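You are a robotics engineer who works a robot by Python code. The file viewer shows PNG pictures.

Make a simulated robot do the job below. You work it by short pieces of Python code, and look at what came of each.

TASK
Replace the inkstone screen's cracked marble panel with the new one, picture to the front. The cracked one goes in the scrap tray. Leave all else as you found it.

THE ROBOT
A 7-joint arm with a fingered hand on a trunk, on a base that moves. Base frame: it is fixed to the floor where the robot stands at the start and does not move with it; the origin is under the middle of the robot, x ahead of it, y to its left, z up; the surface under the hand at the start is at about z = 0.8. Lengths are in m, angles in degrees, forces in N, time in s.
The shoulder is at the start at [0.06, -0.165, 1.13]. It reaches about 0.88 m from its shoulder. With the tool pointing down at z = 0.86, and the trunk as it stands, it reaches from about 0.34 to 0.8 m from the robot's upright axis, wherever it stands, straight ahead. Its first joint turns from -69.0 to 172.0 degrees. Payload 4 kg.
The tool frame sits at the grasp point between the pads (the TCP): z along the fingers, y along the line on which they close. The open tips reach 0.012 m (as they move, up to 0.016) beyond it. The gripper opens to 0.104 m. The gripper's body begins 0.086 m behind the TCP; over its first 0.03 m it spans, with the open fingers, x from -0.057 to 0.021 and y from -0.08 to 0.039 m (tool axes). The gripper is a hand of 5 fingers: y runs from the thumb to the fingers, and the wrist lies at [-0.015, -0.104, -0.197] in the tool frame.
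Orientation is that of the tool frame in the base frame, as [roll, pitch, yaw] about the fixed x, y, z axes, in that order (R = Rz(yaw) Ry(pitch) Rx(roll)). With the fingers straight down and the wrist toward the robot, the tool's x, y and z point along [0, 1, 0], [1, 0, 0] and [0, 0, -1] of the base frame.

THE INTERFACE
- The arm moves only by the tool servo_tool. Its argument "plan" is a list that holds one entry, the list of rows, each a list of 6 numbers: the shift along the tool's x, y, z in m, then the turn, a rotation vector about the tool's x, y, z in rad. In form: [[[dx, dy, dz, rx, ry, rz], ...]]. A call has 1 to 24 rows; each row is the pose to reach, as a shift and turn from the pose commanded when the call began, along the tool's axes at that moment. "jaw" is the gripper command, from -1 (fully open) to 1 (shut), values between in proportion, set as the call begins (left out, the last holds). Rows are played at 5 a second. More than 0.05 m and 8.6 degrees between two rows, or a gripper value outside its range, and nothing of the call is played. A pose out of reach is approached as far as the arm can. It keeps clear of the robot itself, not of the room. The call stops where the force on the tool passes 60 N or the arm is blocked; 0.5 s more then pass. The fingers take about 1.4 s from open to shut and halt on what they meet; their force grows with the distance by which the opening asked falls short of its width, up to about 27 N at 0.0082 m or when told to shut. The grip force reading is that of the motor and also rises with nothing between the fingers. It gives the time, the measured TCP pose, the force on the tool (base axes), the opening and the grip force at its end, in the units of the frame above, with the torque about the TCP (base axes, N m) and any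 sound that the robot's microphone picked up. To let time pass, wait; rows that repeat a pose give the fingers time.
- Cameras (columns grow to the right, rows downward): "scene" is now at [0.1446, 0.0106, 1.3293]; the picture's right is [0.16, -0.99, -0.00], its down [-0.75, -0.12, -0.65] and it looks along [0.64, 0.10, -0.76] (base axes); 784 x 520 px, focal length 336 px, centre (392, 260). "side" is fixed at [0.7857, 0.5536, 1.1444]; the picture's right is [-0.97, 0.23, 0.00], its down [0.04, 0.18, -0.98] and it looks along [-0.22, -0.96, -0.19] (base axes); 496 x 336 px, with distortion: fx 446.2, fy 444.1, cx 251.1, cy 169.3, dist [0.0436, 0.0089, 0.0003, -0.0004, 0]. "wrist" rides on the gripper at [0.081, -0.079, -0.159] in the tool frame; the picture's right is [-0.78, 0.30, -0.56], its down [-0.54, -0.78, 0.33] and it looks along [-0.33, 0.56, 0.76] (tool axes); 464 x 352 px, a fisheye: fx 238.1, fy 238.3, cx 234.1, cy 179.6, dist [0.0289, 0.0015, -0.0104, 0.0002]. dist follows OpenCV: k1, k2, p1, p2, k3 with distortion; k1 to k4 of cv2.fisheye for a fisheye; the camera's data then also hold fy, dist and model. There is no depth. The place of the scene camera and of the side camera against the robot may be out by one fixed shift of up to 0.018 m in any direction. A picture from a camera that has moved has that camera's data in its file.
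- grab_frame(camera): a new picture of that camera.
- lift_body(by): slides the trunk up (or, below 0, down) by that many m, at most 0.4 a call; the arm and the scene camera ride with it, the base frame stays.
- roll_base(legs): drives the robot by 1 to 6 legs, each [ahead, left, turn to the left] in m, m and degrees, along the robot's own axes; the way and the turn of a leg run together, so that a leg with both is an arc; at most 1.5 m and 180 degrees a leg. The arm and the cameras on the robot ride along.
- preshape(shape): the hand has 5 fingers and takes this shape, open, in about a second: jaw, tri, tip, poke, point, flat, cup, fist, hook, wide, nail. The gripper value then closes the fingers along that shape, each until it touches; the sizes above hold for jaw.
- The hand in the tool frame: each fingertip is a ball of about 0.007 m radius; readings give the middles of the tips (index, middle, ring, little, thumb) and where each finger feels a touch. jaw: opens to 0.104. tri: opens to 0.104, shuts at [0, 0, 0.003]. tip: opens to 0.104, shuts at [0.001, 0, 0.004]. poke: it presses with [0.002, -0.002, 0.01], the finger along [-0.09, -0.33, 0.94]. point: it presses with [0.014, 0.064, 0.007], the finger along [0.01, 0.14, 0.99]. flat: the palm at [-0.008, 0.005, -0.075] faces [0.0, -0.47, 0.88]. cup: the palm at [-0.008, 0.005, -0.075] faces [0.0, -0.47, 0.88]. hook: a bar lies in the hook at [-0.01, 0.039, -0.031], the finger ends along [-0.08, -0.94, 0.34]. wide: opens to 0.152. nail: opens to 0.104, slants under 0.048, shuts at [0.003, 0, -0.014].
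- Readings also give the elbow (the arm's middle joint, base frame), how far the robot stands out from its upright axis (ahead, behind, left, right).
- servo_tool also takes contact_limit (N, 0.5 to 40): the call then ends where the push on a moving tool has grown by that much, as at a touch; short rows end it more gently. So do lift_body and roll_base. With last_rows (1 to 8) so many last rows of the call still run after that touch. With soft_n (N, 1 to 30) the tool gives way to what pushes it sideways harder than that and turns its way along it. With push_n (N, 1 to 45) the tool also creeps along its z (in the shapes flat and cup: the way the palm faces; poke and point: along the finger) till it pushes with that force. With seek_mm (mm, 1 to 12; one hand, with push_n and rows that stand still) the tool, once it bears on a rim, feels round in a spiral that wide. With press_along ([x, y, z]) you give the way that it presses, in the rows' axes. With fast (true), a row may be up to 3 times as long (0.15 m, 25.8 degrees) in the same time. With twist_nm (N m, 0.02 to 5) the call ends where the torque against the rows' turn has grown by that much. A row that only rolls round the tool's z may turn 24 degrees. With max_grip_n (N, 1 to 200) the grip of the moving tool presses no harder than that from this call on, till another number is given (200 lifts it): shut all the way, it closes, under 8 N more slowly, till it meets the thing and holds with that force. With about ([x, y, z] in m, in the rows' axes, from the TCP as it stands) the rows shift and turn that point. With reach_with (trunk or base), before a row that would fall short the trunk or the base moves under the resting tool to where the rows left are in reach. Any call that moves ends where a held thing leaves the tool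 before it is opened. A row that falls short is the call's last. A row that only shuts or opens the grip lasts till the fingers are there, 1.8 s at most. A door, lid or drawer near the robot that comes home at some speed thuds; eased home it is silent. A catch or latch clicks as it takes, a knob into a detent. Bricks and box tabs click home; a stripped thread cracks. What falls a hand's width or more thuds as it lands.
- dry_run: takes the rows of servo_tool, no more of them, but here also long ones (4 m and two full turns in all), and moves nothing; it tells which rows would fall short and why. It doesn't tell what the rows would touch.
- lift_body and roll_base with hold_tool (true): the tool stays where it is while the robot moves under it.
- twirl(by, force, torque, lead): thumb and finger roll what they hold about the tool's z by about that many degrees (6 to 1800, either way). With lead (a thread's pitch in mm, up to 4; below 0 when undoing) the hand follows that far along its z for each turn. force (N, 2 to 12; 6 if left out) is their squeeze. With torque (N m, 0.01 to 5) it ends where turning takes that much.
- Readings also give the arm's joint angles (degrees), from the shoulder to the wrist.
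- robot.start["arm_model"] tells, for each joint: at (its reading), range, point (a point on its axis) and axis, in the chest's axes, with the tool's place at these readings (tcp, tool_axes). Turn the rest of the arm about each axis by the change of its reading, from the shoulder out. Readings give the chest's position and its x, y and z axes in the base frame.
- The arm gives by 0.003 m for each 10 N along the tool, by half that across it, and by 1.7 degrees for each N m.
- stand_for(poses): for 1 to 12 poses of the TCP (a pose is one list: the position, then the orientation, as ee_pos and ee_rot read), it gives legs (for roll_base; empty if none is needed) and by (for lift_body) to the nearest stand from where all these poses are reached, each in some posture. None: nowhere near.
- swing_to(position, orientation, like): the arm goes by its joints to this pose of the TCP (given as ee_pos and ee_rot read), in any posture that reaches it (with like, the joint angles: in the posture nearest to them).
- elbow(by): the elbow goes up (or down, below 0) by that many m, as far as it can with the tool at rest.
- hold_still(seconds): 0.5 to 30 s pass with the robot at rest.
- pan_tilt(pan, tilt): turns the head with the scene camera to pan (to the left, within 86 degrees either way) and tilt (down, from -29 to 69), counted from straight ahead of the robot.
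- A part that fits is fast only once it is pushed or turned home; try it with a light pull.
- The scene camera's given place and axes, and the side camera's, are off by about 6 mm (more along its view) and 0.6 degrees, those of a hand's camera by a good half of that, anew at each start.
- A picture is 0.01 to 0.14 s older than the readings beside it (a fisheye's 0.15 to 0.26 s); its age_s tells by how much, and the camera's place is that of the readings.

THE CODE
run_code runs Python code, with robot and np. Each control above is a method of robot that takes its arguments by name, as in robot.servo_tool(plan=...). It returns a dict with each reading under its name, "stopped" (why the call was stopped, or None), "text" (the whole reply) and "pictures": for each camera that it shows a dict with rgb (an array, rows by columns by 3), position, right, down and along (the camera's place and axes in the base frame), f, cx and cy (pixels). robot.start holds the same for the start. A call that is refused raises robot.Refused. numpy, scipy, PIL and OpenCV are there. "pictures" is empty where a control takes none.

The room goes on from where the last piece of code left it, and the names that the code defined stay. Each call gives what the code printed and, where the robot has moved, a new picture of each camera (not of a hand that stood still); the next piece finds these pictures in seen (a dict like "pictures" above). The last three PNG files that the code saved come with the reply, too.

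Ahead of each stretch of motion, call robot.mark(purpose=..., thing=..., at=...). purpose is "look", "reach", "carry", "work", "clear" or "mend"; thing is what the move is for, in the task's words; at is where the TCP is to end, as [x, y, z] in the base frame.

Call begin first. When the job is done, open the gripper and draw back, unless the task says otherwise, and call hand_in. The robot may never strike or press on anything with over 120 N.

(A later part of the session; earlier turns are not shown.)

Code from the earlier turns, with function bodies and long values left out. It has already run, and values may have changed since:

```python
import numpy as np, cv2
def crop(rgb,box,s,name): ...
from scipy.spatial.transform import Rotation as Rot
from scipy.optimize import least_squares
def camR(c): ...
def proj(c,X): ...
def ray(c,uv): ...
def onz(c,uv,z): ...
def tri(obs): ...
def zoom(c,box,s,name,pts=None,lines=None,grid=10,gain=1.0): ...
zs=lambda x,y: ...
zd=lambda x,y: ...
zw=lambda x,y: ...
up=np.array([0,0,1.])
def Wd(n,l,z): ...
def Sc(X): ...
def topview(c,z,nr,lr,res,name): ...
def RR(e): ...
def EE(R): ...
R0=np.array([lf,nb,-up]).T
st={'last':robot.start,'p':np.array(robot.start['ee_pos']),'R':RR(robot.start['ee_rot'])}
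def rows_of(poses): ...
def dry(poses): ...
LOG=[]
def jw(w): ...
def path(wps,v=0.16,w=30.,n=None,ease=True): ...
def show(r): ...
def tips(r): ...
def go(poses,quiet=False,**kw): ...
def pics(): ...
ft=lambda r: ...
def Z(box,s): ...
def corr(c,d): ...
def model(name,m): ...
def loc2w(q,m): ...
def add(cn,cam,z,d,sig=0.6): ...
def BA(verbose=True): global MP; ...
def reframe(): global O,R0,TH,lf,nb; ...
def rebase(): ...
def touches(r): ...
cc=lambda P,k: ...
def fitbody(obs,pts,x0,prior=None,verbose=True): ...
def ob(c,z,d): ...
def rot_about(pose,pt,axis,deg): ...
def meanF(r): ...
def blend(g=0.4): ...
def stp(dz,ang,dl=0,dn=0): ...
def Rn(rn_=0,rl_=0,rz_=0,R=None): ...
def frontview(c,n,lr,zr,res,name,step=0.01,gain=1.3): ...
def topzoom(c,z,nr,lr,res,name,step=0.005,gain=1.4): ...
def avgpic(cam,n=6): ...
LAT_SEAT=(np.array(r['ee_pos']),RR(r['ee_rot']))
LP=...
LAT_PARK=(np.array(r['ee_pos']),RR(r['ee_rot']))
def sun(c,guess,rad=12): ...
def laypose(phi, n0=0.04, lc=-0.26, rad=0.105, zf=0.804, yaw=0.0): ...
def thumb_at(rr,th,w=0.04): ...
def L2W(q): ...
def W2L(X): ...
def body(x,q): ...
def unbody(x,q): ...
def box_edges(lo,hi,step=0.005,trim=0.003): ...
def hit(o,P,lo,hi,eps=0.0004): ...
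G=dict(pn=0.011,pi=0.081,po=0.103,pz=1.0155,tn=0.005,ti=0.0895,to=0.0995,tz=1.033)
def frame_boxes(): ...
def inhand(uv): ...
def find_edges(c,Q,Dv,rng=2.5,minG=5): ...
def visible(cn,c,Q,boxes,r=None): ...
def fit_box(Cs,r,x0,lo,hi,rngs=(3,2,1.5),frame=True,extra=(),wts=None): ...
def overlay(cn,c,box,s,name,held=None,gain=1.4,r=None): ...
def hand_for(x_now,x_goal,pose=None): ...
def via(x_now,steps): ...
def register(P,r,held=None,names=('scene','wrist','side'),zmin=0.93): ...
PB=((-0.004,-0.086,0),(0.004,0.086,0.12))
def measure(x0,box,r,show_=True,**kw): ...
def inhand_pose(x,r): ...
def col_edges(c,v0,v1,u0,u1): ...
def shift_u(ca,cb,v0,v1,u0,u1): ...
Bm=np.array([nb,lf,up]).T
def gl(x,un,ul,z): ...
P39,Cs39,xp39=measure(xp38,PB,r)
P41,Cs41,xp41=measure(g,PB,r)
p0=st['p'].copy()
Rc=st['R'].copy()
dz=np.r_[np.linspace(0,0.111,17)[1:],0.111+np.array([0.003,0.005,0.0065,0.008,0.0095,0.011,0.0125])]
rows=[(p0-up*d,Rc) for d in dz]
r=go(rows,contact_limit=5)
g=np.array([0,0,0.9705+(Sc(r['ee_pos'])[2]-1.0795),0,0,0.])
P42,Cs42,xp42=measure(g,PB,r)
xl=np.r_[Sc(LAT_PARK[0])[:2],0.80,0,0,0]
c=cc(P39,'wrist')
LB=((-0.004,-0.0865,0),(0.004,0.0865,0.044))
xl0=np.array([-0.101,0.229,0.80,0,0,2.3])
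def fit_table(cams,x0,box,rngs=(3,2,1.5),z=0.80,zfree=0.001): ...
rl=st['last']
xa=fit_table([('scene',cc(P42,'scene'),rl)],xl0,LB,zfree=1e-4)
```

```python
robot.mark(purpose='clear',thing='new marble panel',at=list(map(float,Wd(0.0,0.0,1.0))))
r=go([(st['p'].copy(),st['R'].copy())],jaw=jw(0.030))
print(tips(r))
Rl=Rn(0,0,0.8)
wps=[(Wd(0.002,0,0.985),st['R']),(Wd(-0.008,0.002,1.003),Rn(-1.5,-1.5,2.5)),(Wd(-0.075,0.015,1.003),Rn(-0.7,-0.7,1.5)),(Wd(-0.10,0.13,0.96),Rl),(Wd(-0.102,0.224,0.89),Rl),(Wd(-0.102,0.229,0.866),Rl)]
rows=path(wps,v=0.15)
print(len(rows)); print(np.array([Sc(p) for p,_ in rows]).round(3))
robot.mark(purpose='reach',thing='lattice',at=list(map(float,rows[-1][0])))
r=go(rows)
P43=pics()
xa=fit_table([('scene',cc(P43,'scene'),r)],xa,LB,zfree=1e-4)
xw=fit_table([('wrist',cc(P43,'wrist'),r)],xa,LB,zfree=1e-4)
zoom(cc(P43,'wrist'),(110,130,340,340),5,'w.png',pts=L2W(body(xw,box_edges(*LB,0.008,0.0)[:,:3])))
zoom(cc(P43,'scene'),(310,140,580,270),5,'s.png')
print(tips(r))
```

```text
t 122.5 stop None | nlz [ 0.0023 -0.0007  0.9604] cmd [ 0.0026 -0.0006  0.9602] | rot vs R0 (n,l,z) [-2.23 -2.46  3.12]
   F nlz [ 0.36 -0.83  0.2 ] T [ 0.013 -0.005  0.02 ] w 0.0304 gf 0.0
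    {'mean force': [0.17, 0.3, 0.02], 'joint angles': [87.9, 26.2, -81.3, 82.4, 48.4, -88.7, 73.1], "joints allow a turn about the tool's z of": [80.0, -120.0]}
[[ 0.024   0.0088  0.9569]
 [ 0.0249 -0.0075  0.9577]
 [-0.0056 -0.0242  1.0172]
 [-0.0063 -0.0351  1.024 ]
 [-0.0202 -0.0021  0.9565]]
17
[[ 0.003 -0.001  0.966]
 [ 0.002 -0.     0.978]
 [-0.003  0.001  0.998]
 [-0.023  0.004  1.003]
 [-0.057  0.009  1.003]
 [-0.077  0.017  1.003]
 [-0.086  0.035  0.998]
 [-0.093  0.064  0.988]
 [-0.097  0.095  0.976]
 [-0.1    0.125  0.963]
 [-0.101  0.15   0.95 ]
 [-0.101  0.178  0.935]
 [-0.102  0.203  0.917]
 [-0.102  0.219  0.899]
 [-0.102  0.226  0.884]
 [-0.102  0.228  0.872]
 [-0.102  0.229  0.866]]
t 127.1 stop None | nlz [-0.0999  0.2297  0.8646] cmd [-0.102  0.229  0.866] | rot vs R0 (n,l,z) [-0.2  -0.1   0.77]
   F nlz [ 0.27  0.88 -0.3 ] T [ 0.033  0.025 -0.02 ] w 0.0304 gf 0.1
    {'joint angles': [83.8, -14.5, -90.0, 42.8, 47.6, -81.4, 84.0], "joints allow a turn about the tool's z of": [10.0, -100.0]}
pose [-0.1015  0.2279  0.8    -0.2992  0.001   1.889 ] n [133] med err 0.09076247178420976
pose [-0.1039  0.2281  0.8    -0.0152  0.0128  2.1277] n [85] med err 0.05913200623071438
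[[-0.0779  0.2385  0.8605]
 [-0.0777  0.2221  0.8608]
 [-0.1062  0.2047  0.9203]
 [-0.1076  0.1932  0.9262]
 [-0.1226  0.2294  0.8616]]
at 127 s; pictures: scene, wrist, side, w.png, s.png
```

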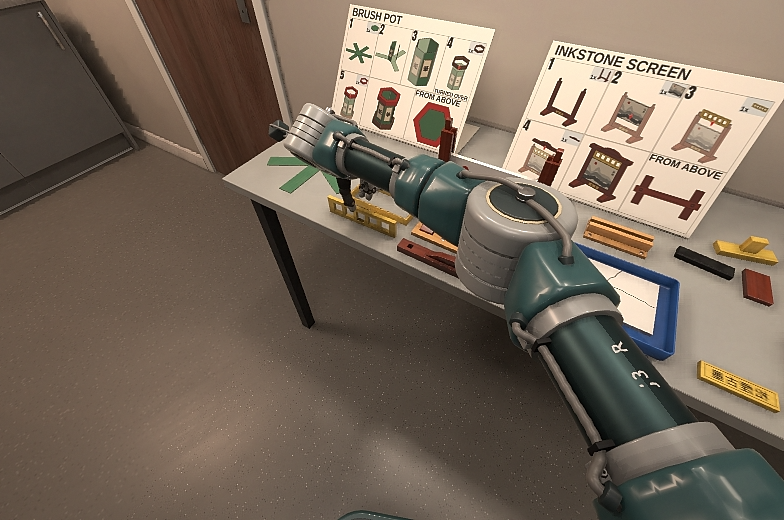

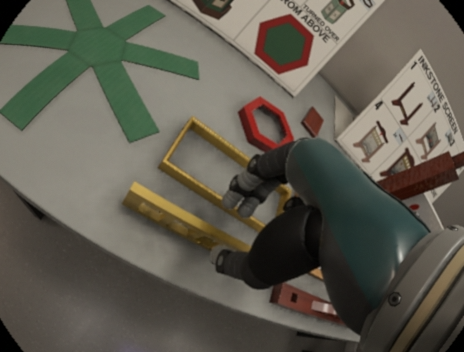

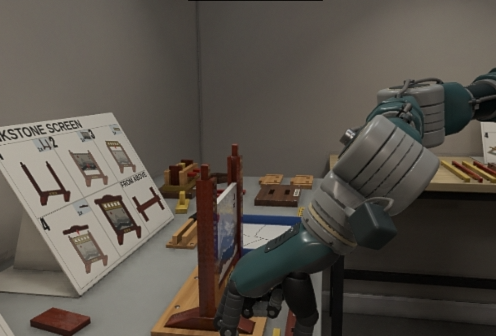

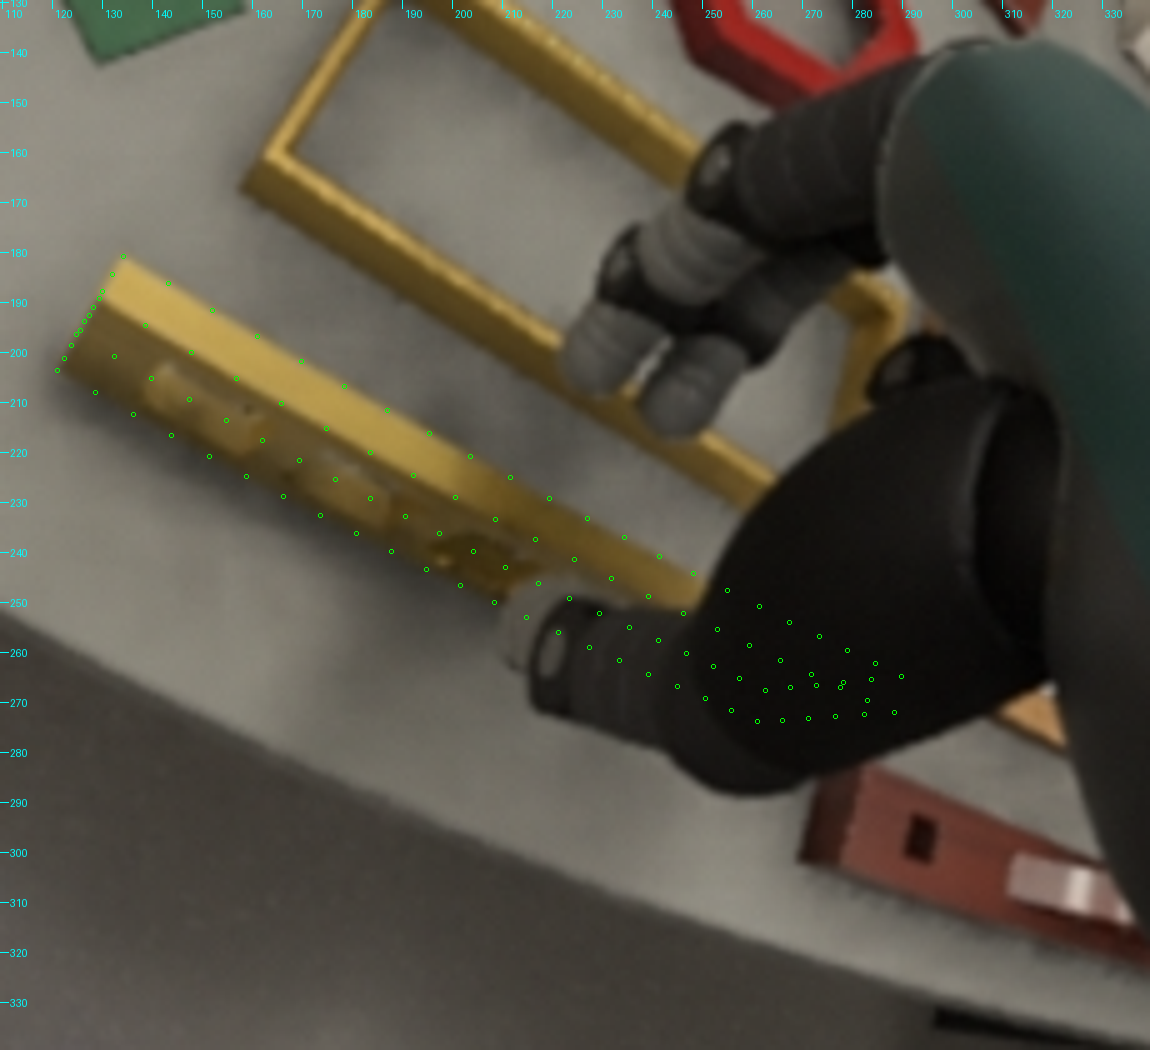

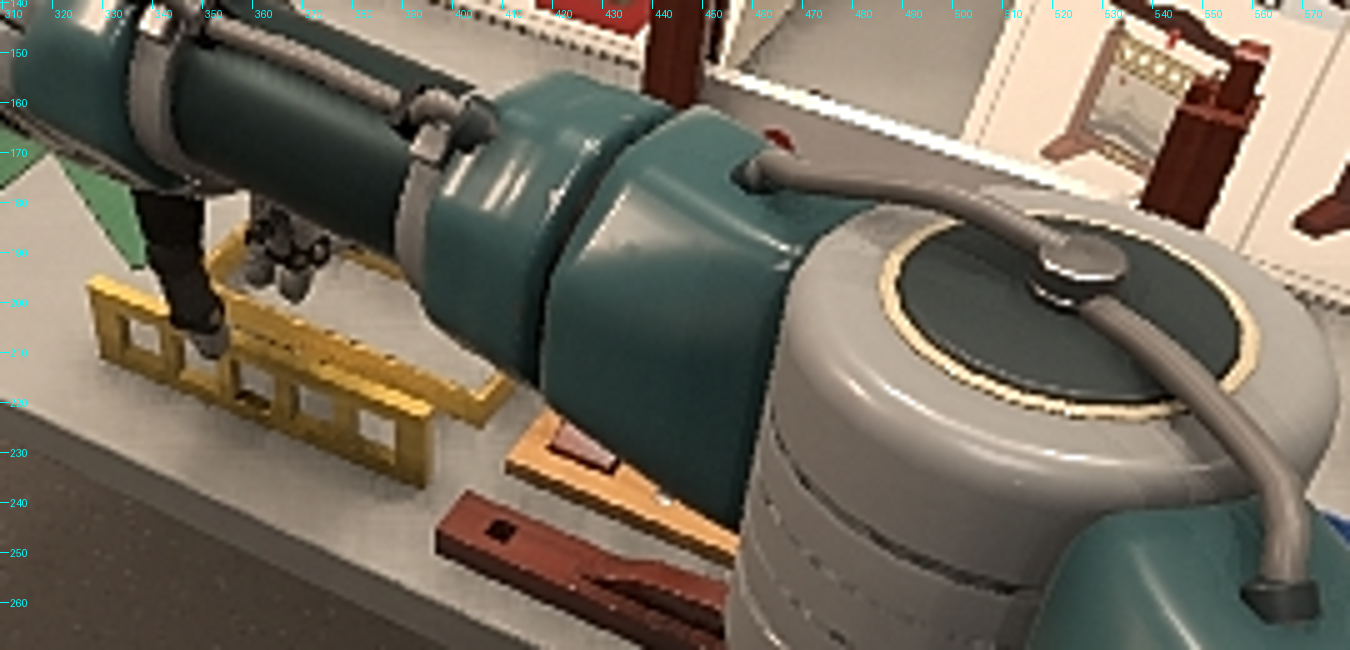

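```python
Rl=Rn(0,0,1.8)
rows=path([(Wd(-0.1042,0.2278,0.852),Rl),(Wd(-0.1045,0.2277,0.8422),Rl)],n=5)
robot.mark(purpose='reach',thing='lattice',at=list(map(float,rows[-1][0])))
r=go(rows,jaw=jw(0.026))
P44=pics()
xw=fit_table([('wrist',cc(P44,'wrist'),r)],xw,LB,zfree=1e-4)
print('rel',xw[:3]-Sc(r['ee_pos']))
zoom(cc(P44,'wrist'),(110,130,340,340),5,'w.png',pts=L2W(body(xw,box_edges(*LB,0.008,0.0)[:,:3])))
print(tips(r))
```

```text
t 128.5 stop None | nlz [-0.1022  0.228   0.841 ] cmd [-0.1045  0.2277  0.8422] | rot vs R0 (n,l,z) [-0.1   0.1   1.17]
   F nlz [0.77 0.22 0.1 ] T [0.003 0.045 0.02 ] w 0.0266 gf 0.1
    {'joint angles': [81.5, -14.2, -90.8, 43.1, 46.2, -79.9, 84.8], "joints allow a turn about the tool's z of": [10.0, -100.0]}
pose [-0.1029  0.227   0.8    -0.0266 -0.0061  2.2037] n [76] med err 0.059043250782815054
rel [-0.0007 -0.001  -0.041 ]
[[-0.0828  0.2375  0.8374]
 [-0.0823  0.2205  0.8371]
 [-0.1081  0.2028  0.8967]
 [-0.1093  0.1919  0.9037]
 [-0.1231  0.2272  0.8375]]
at 129 s; pictures: scene, wrist, side, w.png
```

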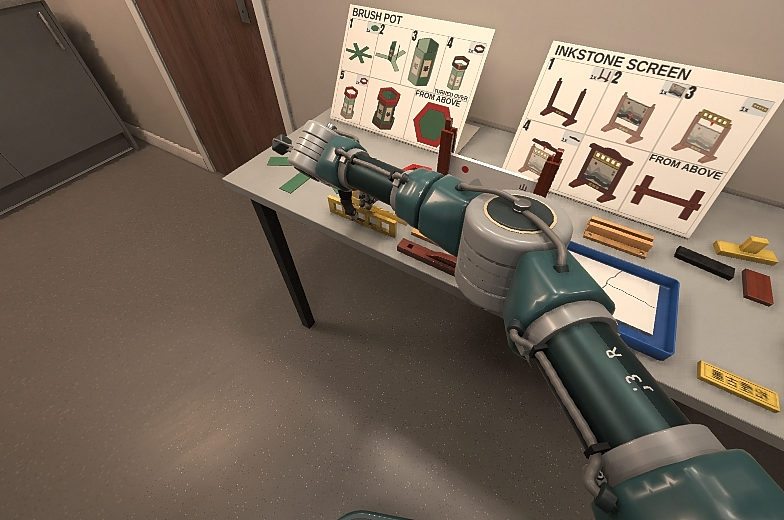

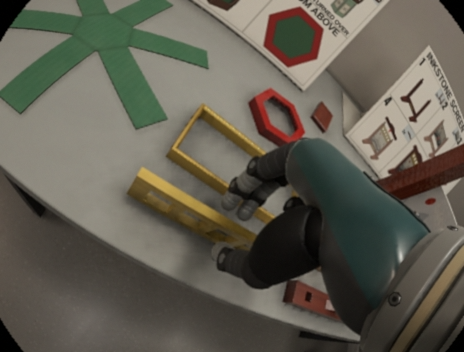

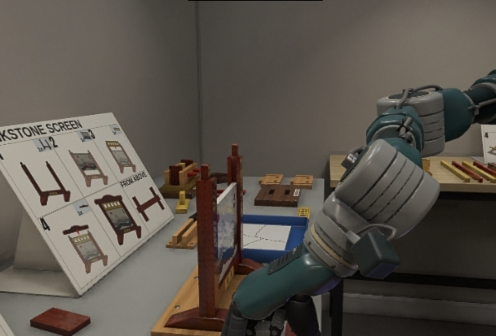

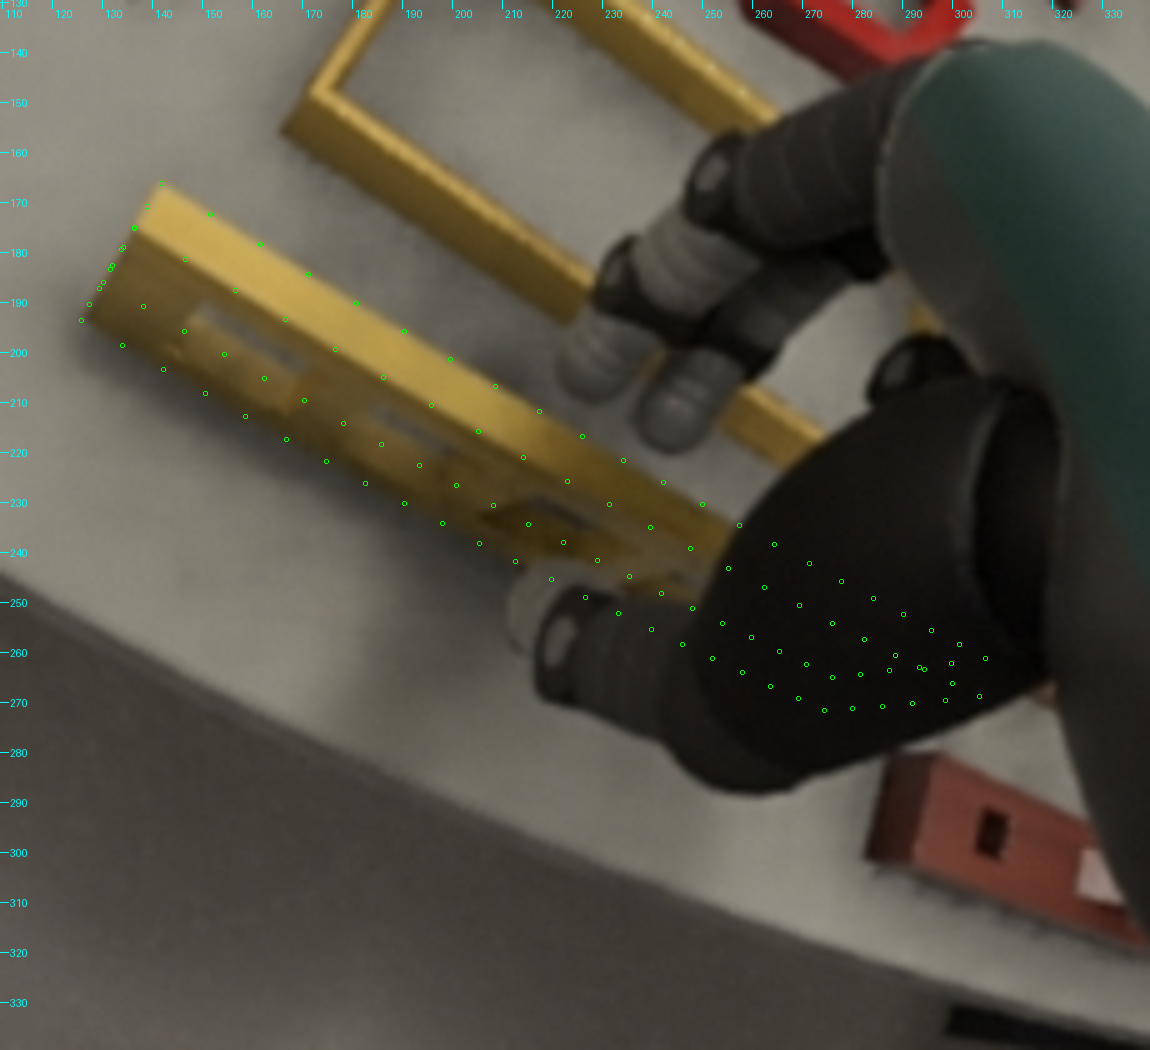

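```python
robot.mark(purpose='reach',thing='lattice',at=list(map(float,st['p'])))
r=go([(st['p'].copy(),st['R'].copy())],jaw=1,max_grip_n=10)
P45=pics()
xl45=fit_box({'wrist':cc(P45,'wrist'),'scene':cc(P45,'scene')},r,xw,*LB,frame=False)
xw=fit_table([('wrist',cc(P45,'wrist'),r)],xw,LB,zfree=1e-4)
print('rel',xw[:3]-Sc(r['ee_pos']))
zoom(cc(P45,'wrist'),(110,130,340,340),5,'w.png',pts=L2W(body(xw,box_edges(*LB,0.008,0.0)[:,:3])))
print(tips(r)); print(touches(r))
```

```text
t 130.3 stop None | nlz [-0.1022  0.2281  0.8408] cmd [-0.1045  0.2277  0.8422] | rot vs R0 (n,l,z) [-0.1   0.1   1.17]
   F nlz [-0.64  0.49 -0.4 ] T [-0.004  0.009 -0.01 ] w 0.0039 gf 10.0
    {'mean force': [-0.12, 0.19, 0.2], 'touch': [[0.0074, 0.0021, 0.0035], [-0.0079, 0.0032, 0.005], None, None, [0.001, -0.0063, 0.003]], 'joint angles': [81.5, -14.2, -90.8, 43.1, 46.2, -79.9, 84.9], "joints allow a turn about the tool's z of": [10.0, -100.0]}
pose [-0.106   0.2269  0.803   0.1301  0.5484  1.2745] n [77, 124] med err 0.10034388510611375
pose [-0.1041  0.2269  0.8     0.0756  0.0659  1.4334] n [75] med err 0.10616948392304966
rel [-0.0018 -0.0012 -0.0408]
[[-0.0954  0.2355  0.8366]
 [-0.0942  0.2202  0.8369]
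 [-0.109   0.2032  0.9006]
 [-0.1089  0.1919  0.9072]
 [-0.1138  0.228   0.8386]]
[array([-0.1003,  0.2355,  0.8373]), array([-0.0989,  0.2202,  0.8358]), None, None, array([-0.1086,  0.229 ,  0.8378])]
at 130 s; pictures: scene, wrist, side, w.png
```

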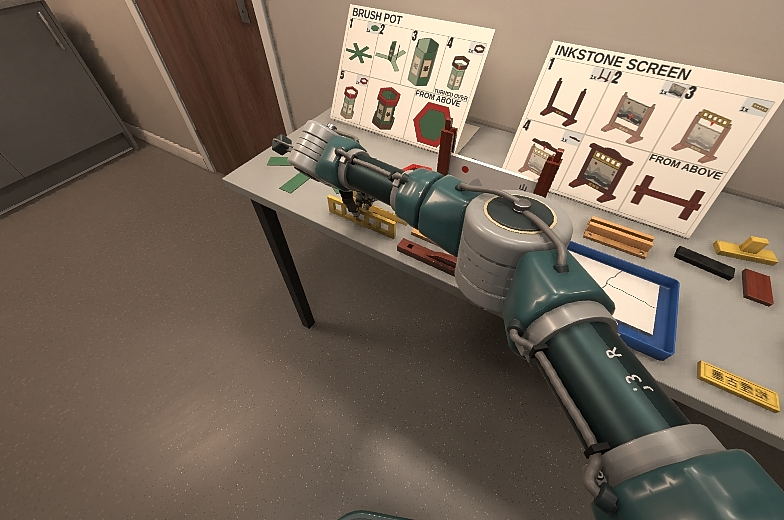

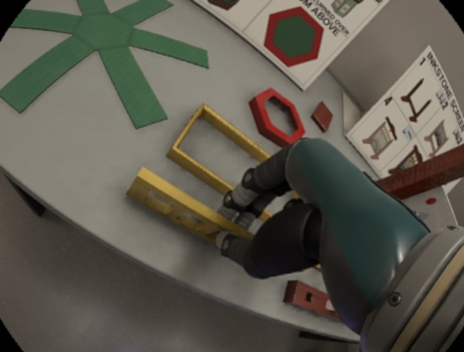

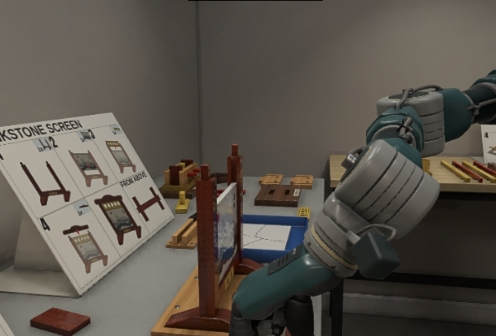

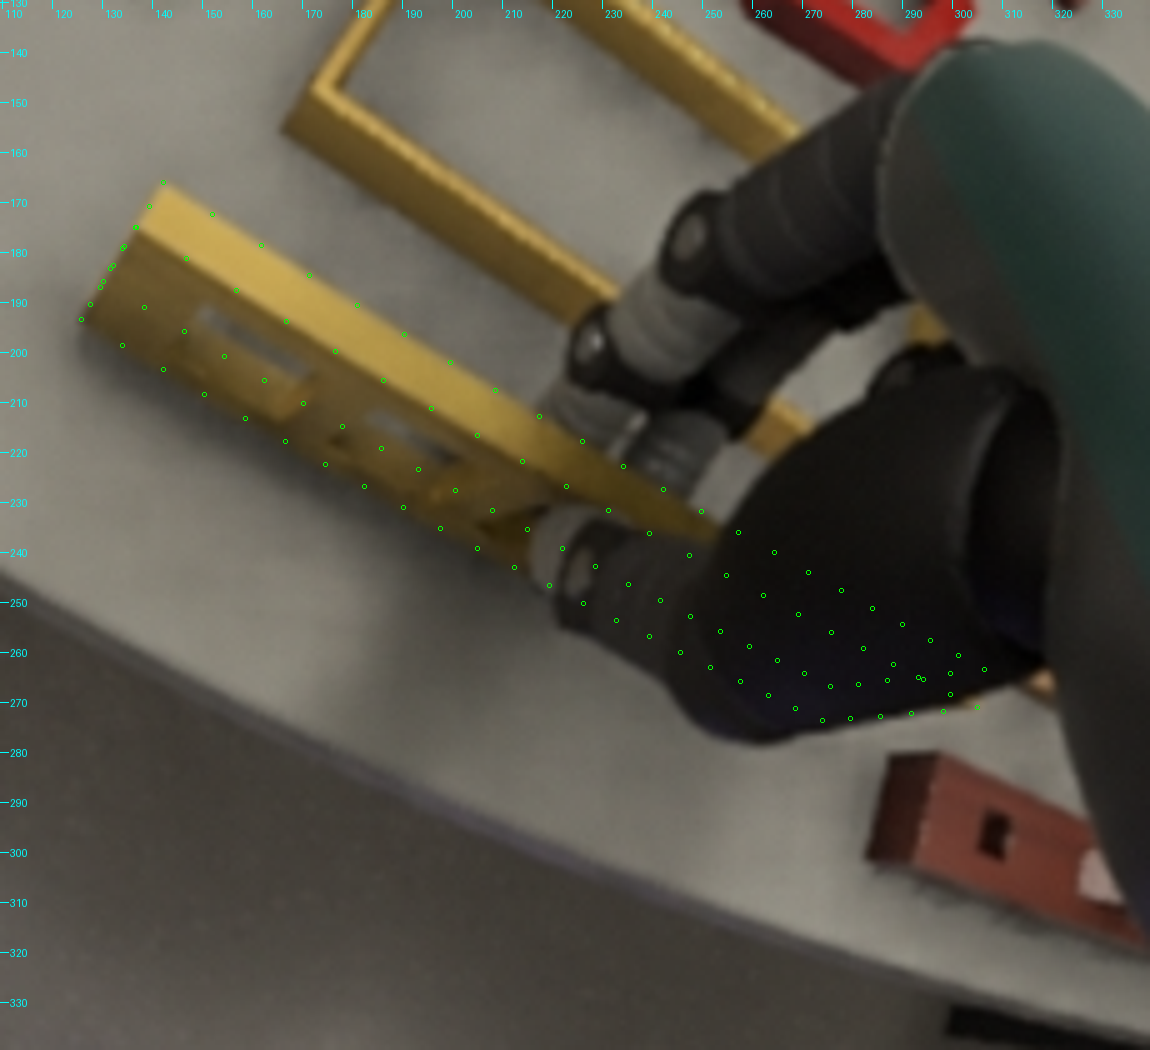

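```python
Rg=Rn(0,0,0.0)
wps=[(Wd(-0.1045,0.2277,0.856),st['R']),(Wd(-0.103,0.226,0.90),st['R']),(Wd(-0.097,0.16,0.99),Rn(0,0,1)),(Wd(-0.055,0.025,1.083),Rg),(Wd(-0.012,0.002,1.087),Rg),(Wd(0.001,0.0005,1.082),Rg)]
rows=path(wps,v=0.13)
print(len(rows)); print(np.array([Sc(p) for p,_ in rows]).round(3))
robot.mark(purpose='carry',thing='lattice',at=list(map(float,rows[-1][0])))
r=go(rows)
h=Sc(r['ee_pos'])
P46,Cs46,xl46=measure(np.r_[h+[-0.0018,-0.0012,-0.0408],0,0,0.0],LB,r)
overlay('wrist',Cs46['wrist'],(60,100,350,340),4,'w.png',(xl46,LB),r=r)
overlay('scene',Cs46['scene'],(425,50,595,190),7,'s.png',(xl46,LB),r=r)
overlay('side',Cs46['side'],(180,90,260,200),8,'d.png',(xl46,LB),r=r)
```

```text
21
[[-0.104  0.228  0.846]
 [-0.104  0.228  0.855]
 [-0.104  0.228  0.869]
 [-0.104  0.227  0.888]
 [-0.103  0.225  0.909]
 [-0.102  0.215  0.93 ]
 [-0.101  0.2    0.95 ]
 [-0.099  0.182  0.969]
 [-0.097  0.164  0.987]
 [-0.095  0.146  1.003]
 [-0.092  0.126  1.02 ]
 [-0.087  0.105  1.037]
 [-0.082  0.084  1.052]
 [-0.075  0.063  1.066]
 [-0.066  0.044  1.076]
 [-0.057  0.028  1.082]
 [-0.042  0.014  1.085]
 [-0.024  0.006  1.087]
 [-0.011  0.002  1.087]
 [-0.003  0.001  1.084]
 [ 0.001  0.     1.082]]
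t 135.6 stop None | nlz [0.     0.0017 1.0816] cmd [0.001  0.0005 1.082 ] | rot vs R0 (n,l,z) [-0.4  -0.2  -0.13]
   F nlz [-0.12  0.28  0.5 ] T [-0.022  0.001  0.01 ] w 0.0032 gf 10.3
    {'touch': [[0.0077, 0.002, 0.0034], [-0.0079, 0.0013, 0.0036], None, None, [-0.0003, -0.0072, 0.0032]], 'joint angles': [100.4, 22.7, -78.1, 74.2, 58.6, -96.7, 68.6], "joints allow a turn about the tool's z of": [70.0, -110.0]}
pose [-0.0039  0.0023  1.0433  0.4485  0.6137  0.6616] n [130, 76, 106] med err 0.1269809972127898
pose [-0.0039  0.0023  1.0434  0.4489  0.6088  0.662 ] n [130, 76, 106] med err 0.1319816011300267
ends [[-0.0049, 0.0888, 1.044], [-0.0029, -0.0841, 1.0427]]
at 136 s; pictures: scene, wrist, side, w.png, s.png, d.png
```

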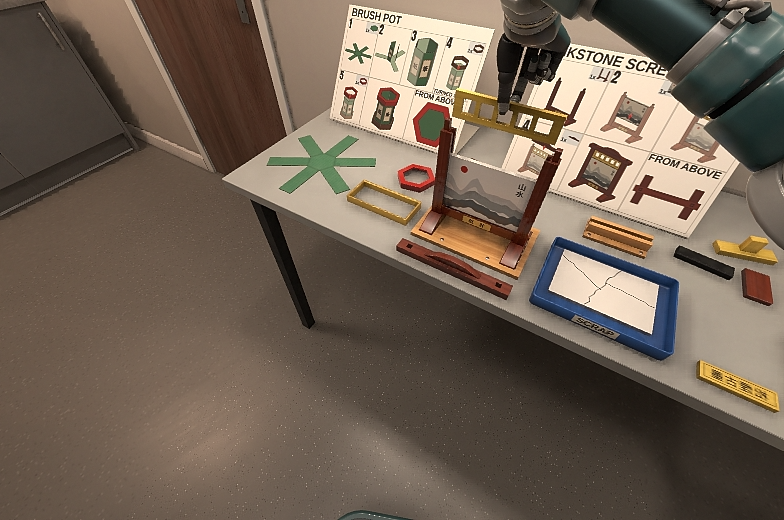

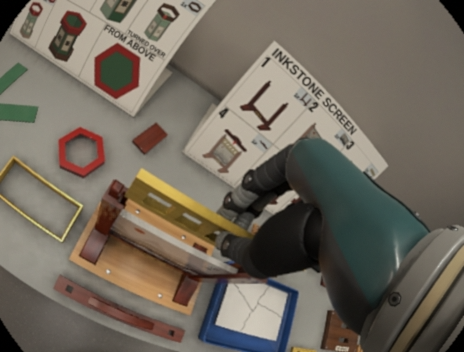

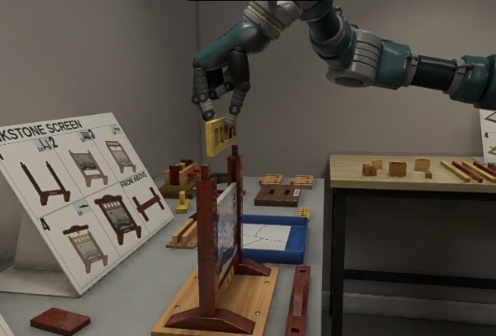

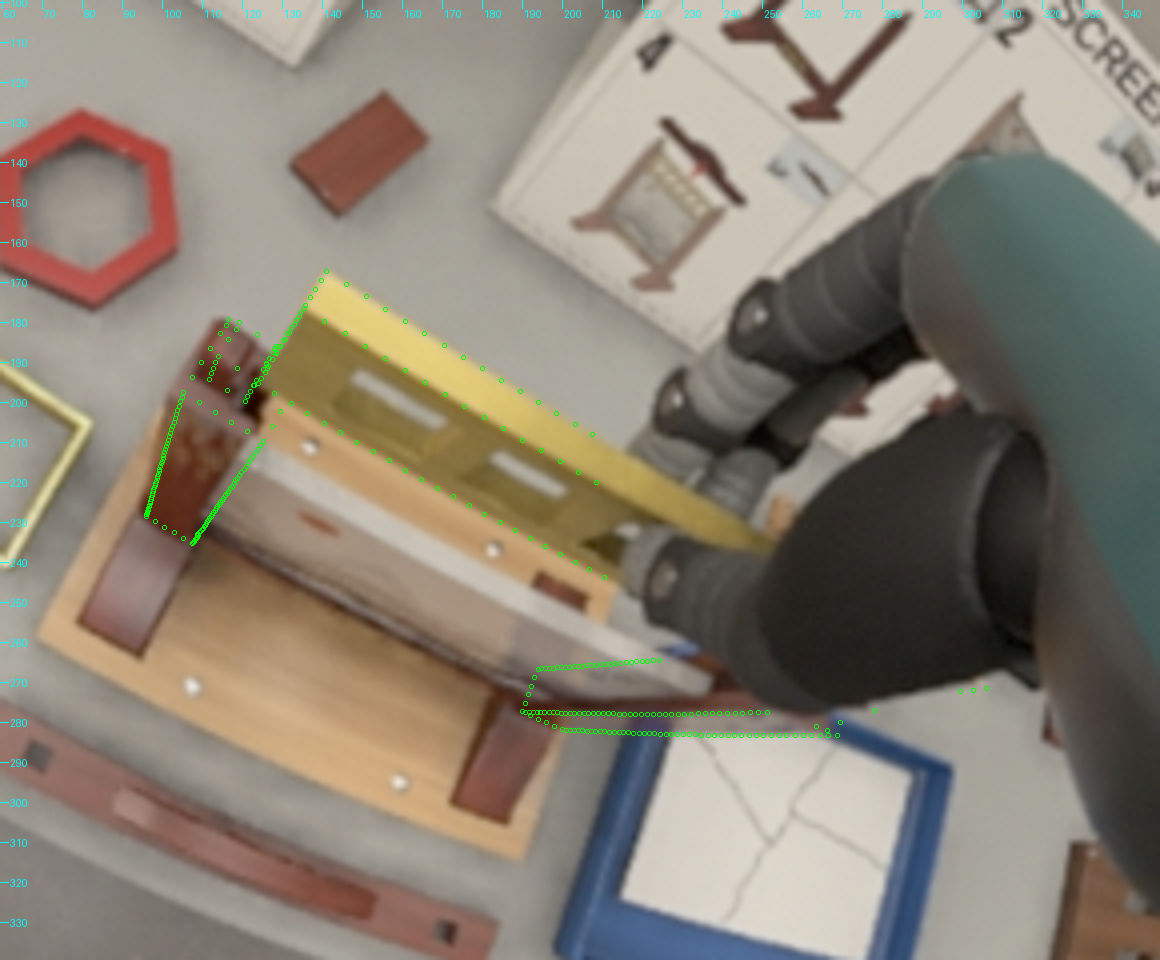

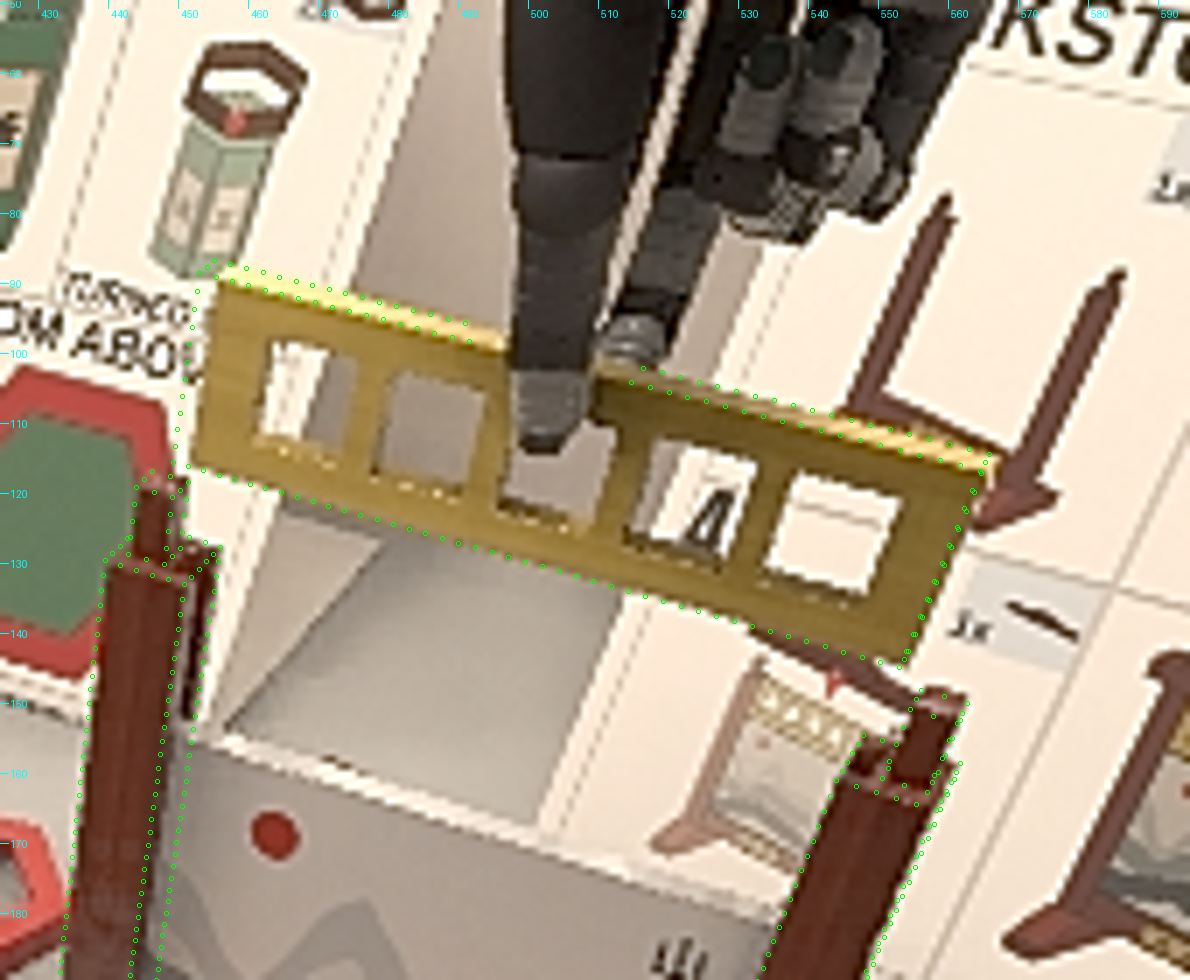

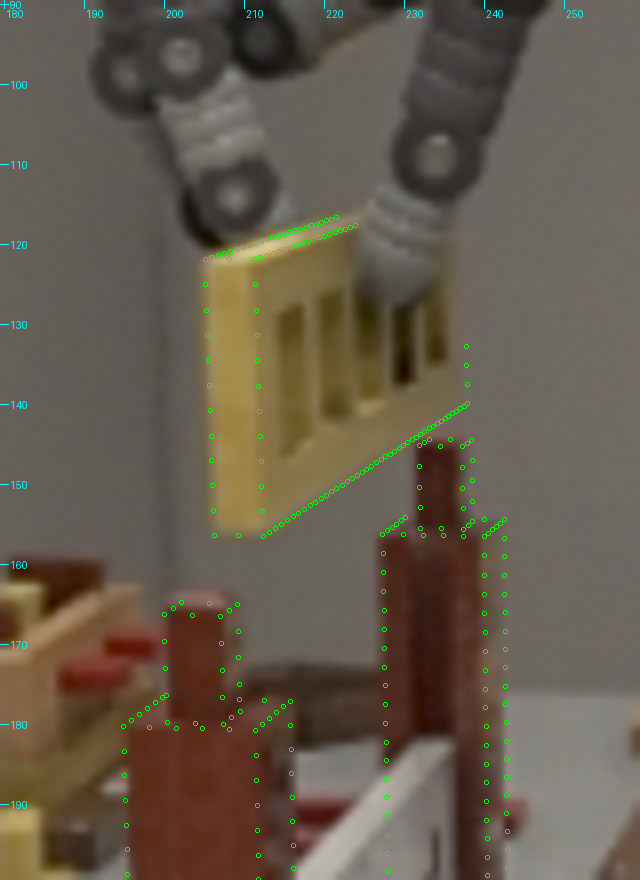

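```python
PSEAT=((-0.004,-0.086,0.851),(0.004,0.086,0.971))
EXTRA=[PSEAT]
def frame_edges(zmin=0.87):
    fb=frame_boxes(); E=np.vstack([box_edges(lo,hi,0.003,0.002) for lo,hi in fb]); E=E[E[:,2]>zmin]
    E=E[~((np.abs(E[:,2]-G['pz'])<1e-6)&(np.abs(np.abs(E[:,1])-G['pi'])<1e-6))]
    E=E[np.abs(E[:,2]-G['tz'])>1e-6]
    return E
def joint_fit(P,r,x0,box,f0=None,rngs=(4,3,2,1.5,1.5),extra=(),names=('scene','wrist','side'),zmin=0.87,hbox=None):
    """frame pose f (n,l,yaw), held pose x, small camera corrections"""
    FE=frame_edges(zmin); HE=box_edges(*box,0.003,0.003)
    sg={'side':np.r_[[1e-4]*3,[.0003]*2,.0003],'wrist':np.r_[[.0008]*3,[.001]*3],'scene':np.r_[[.0005]*3,.003,.003,.001]}
    C0={k:cc(P,k) for k in names}
    v=np.r_[np.zeros(3) if f0 is None else f0,x0,np.zeros(6*len(names))]
    F=lambda v:np.array([v[0],v[1],0,0,0,v[2]])
    for rng in rngs:
        data=[]; f=F(v); x=v[3:9]
        boxes=[(f,b) for b in frame_boxes()+EXTRA]+[(x,box)]+[(x,b) for b in extra]
        for i,cn in enumerate(names):
            c=corr(C0[cn],v[9+6*i:15+6*i])
            for which,E,pose in ((0,FE,f),(1,HE,x)):
                Q=body(pose,E[:,:3]); Dv=Rot.from_rotvec(pose[3:6],degrees=True).apply(E[:,3:])
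                vis=visible(cn,c,Q,boxes,r)
                if vis.sum()<3: continue
                ok,m,nr,w=find_edges(c,Q[vis],Dv[vis],rng); data.append((i,cn,which,E[vis][ok,:3],m[ok],nr[ok],w[ok]))
        rho=lambda e:np.sign(e)*np.sqrt(np.log1p(e*e))
        def res(v):
            o=[]
            cs=[corr(C0[cn],v[9+6*i:15+6*i]) for i,cn in enumerate(names)]
            for i,cn,which,q,m,nr,w in data:
                o.append(rho(((proj(cs[i],L2W(body(F(v) if which==0 else v[3:9],q)))-m)*nr).sum(1)*w/0.5))
            for i,cn in enumerate(names): o.append(2.5*v[9+6*i:15+6*i]/sg[cn])
            return np.concatenate(o)
        s=least_squares(res,v,x_scale=np.r_[1e-3,1e-3,.5,[1e-3]*3,[.5]*3,[1e-3]*(6*len(names))]); v=s.x
    f=F(v); x=v[3:9]; Cs={cn:corr(C0[cn],v[9+6*i:15+6*i]) for i,cn in enumerate(names)}
    rel=np.r_[unbody(f,x[:3])[0],(Rot.from_rotvec(f[3:],degrees=True).inv()*Rot.from_rotvec(x[3:],degrees=True)).as_rotvec(degrees=True)]
    print('frame',v[:3].round(4),'held',x.round(4),'\nrel',rel.round(4),'ends',body(rel,[(0,box[1][1],0),(0,box[0][1],0)]).round(4).tolist(),'med',np.median(np.abs(s.fun)).round(2))
    return Cs,f,x,rel
def ov2(cn,Cs,box,s,name,f,held,r,gain=1.4,extra=()):
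    c=Cs[cn]; bs=[(f,b) for b in frame_boxes()+EXTRA]+[held]+[(held[0],b) for b in extra]; pts=[]
    for x,(lo,hi) in bs:
        Q=body(x,box_edges(lo,hi,0.004,0.0)[:,:3]); pts.append(Q[visible(cn,c,Q,bs,r)])
    zoom(c,box,s,name,pts=L2W(np.vstack(pts)),gain=gain)
r=st['last']
Cs46,f46,xl46,rel46=joint_fit(P46,r,xl46+[0,-0.0015,0,0,0,0],LB,f0=[0,0.001,0])
ov2('wrist',Cs46,(60,130,330,320),4.5,'w.png',f46,(xl46,LB),r)
ov2('scene',Cs46,(425,70,595,250),6,'s.png',f46,(xl46,LB),r)
ov2('side',Cs46,(180,100,260,230),8,'d.png',f46,(xl46,LB),r)
```

```text
frame [-0.001   0.0024  0.311 ] held [-0.0034  0.0018  1.0428  0.7319  0.7853  1.0217] 
rel [-0.0024 -0.0005  1.0428  0.7341  0.7833  0.7107] ends [[-0.0035, 0.0859, 1.044], [-0.0013, -0.087, 1.0417]] med 0.34
at 136 s; pictures: w.png, s.png, d.png
```

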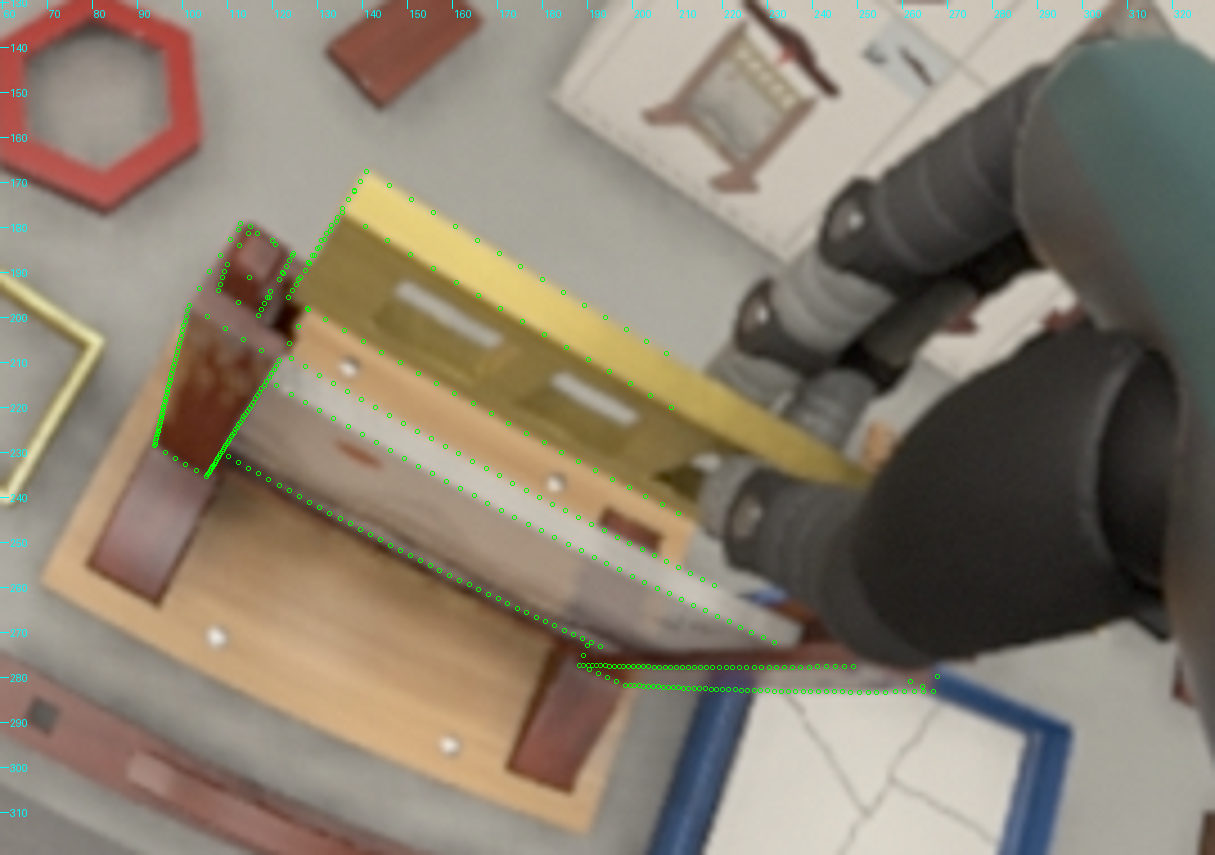

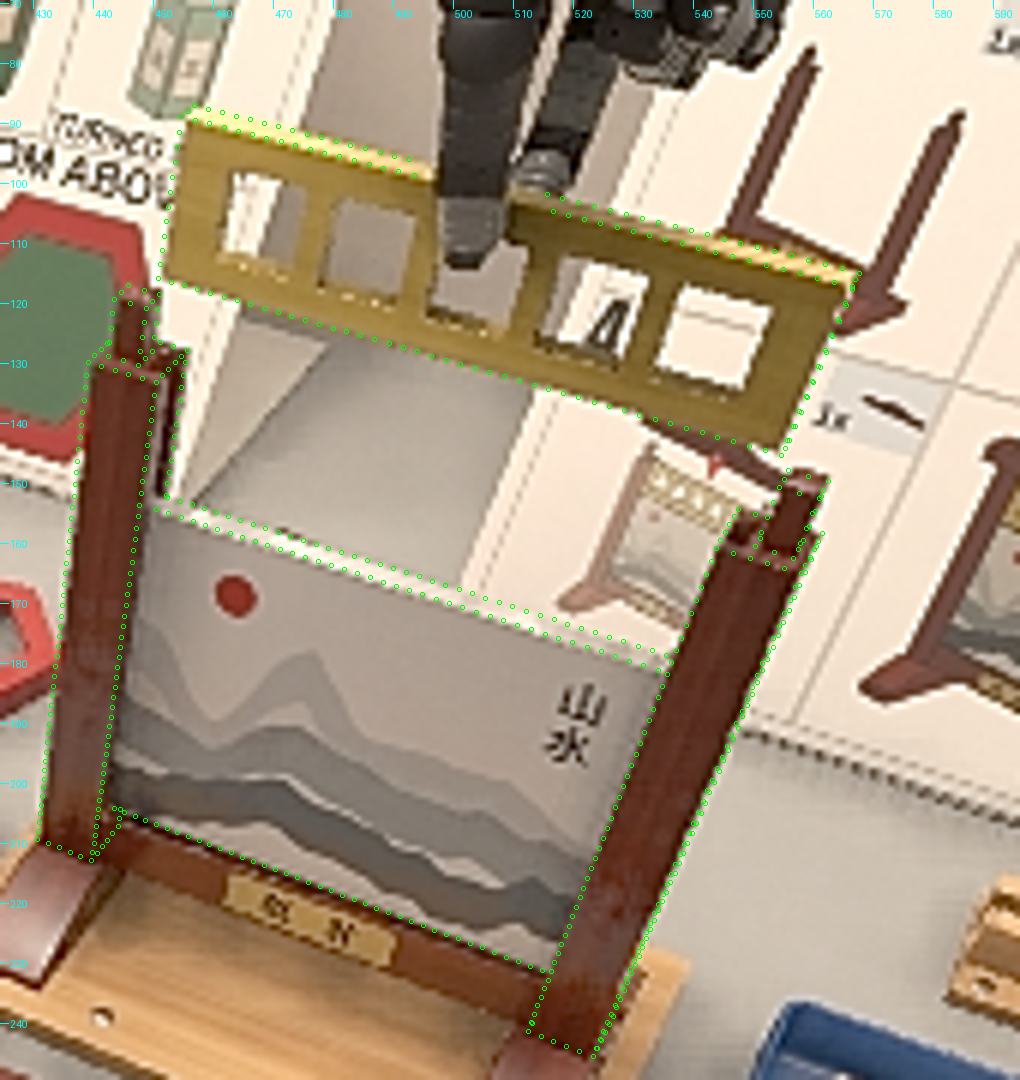

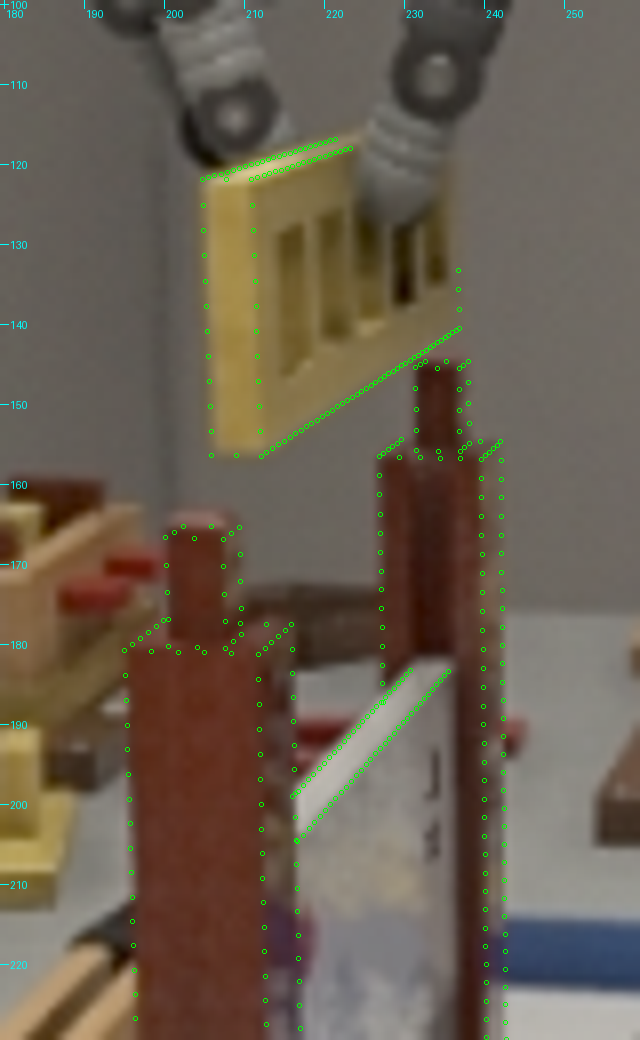

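```python
def toward(x,f,steps,off=np.zeros(6)):
    out=[]
    for u,z in steps:
        g=x*(1-u)+(f+off)*u; g[2]=z; out.append(hand_for(x,g))
    return out
rows=toward(xl46,f46,[(0.4,1.0415),(0.85,1.039),(1,1.034),(1,1.029),(1,1.024),(1,1.021),(1,1.020)])
robot.mark(purpose='carry',thing='lattice',at=list(map(float,rows[-1][0])))
r=go(rows,contact_limit=3)
P47=pics(); g=f46.copy(); g[2]=xl46[2]+Sc(r['ee_pos'])[2]-1.0816
Cs47,f47,xl47,rel47=joint_fit(P47,r,g,LB,f0=f46[[0,1,5]])
ov2('wrist',Cs47,(60,130,330,320),4.5,'w.png',f47,(xl47,LB),r)
ov2('scene',Cs47,(425,70,595,200),7,'s.png',f47,(xl47,LB),r)
ov2('side',Cs47,(180,110,260,210),9,'d.png',f47,(xl47,LB),r)
```

```text
t 137.3 stop None | nlz [0.0012 0.0012 1.0589] cmd [0.0028 0.0015 1.0592] | rot vs R0 (n,l,z) [-0.91 -1.09 -0.72]
   F nlz [0.2 0.3 0.4] T [-0.004  0.009  0.04 ] w 0.0032 gf 10.2
    {'touch': [[0.0082, 0.0021, 0.004], [-0.008, 0.0028, 0.0044], None, None, [0.0006, -0.0063, 0.0034]], 'joint angles': [98.3, 23.3, -79.0, 76.2, 56.4, -95.8, 70.7], "joints allow a turn about the tool's z of": [70.0, -120.0]}
frame [-0.0004 -0.0004  0.2515] held [-0.001   0.0002  1.0194  0.1033  0.0733  0.3663] 
rel [-0.0006  0.0006  1.0194  0.1035  0.0731  0.1149] ends [[-0.0008, 0.087, 1.0196], [-0.0004, -0.0859, 1.0192]] med 0.31
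at 137 s; pictures: scene, wrist, side, w.png, s.png, d.png
```

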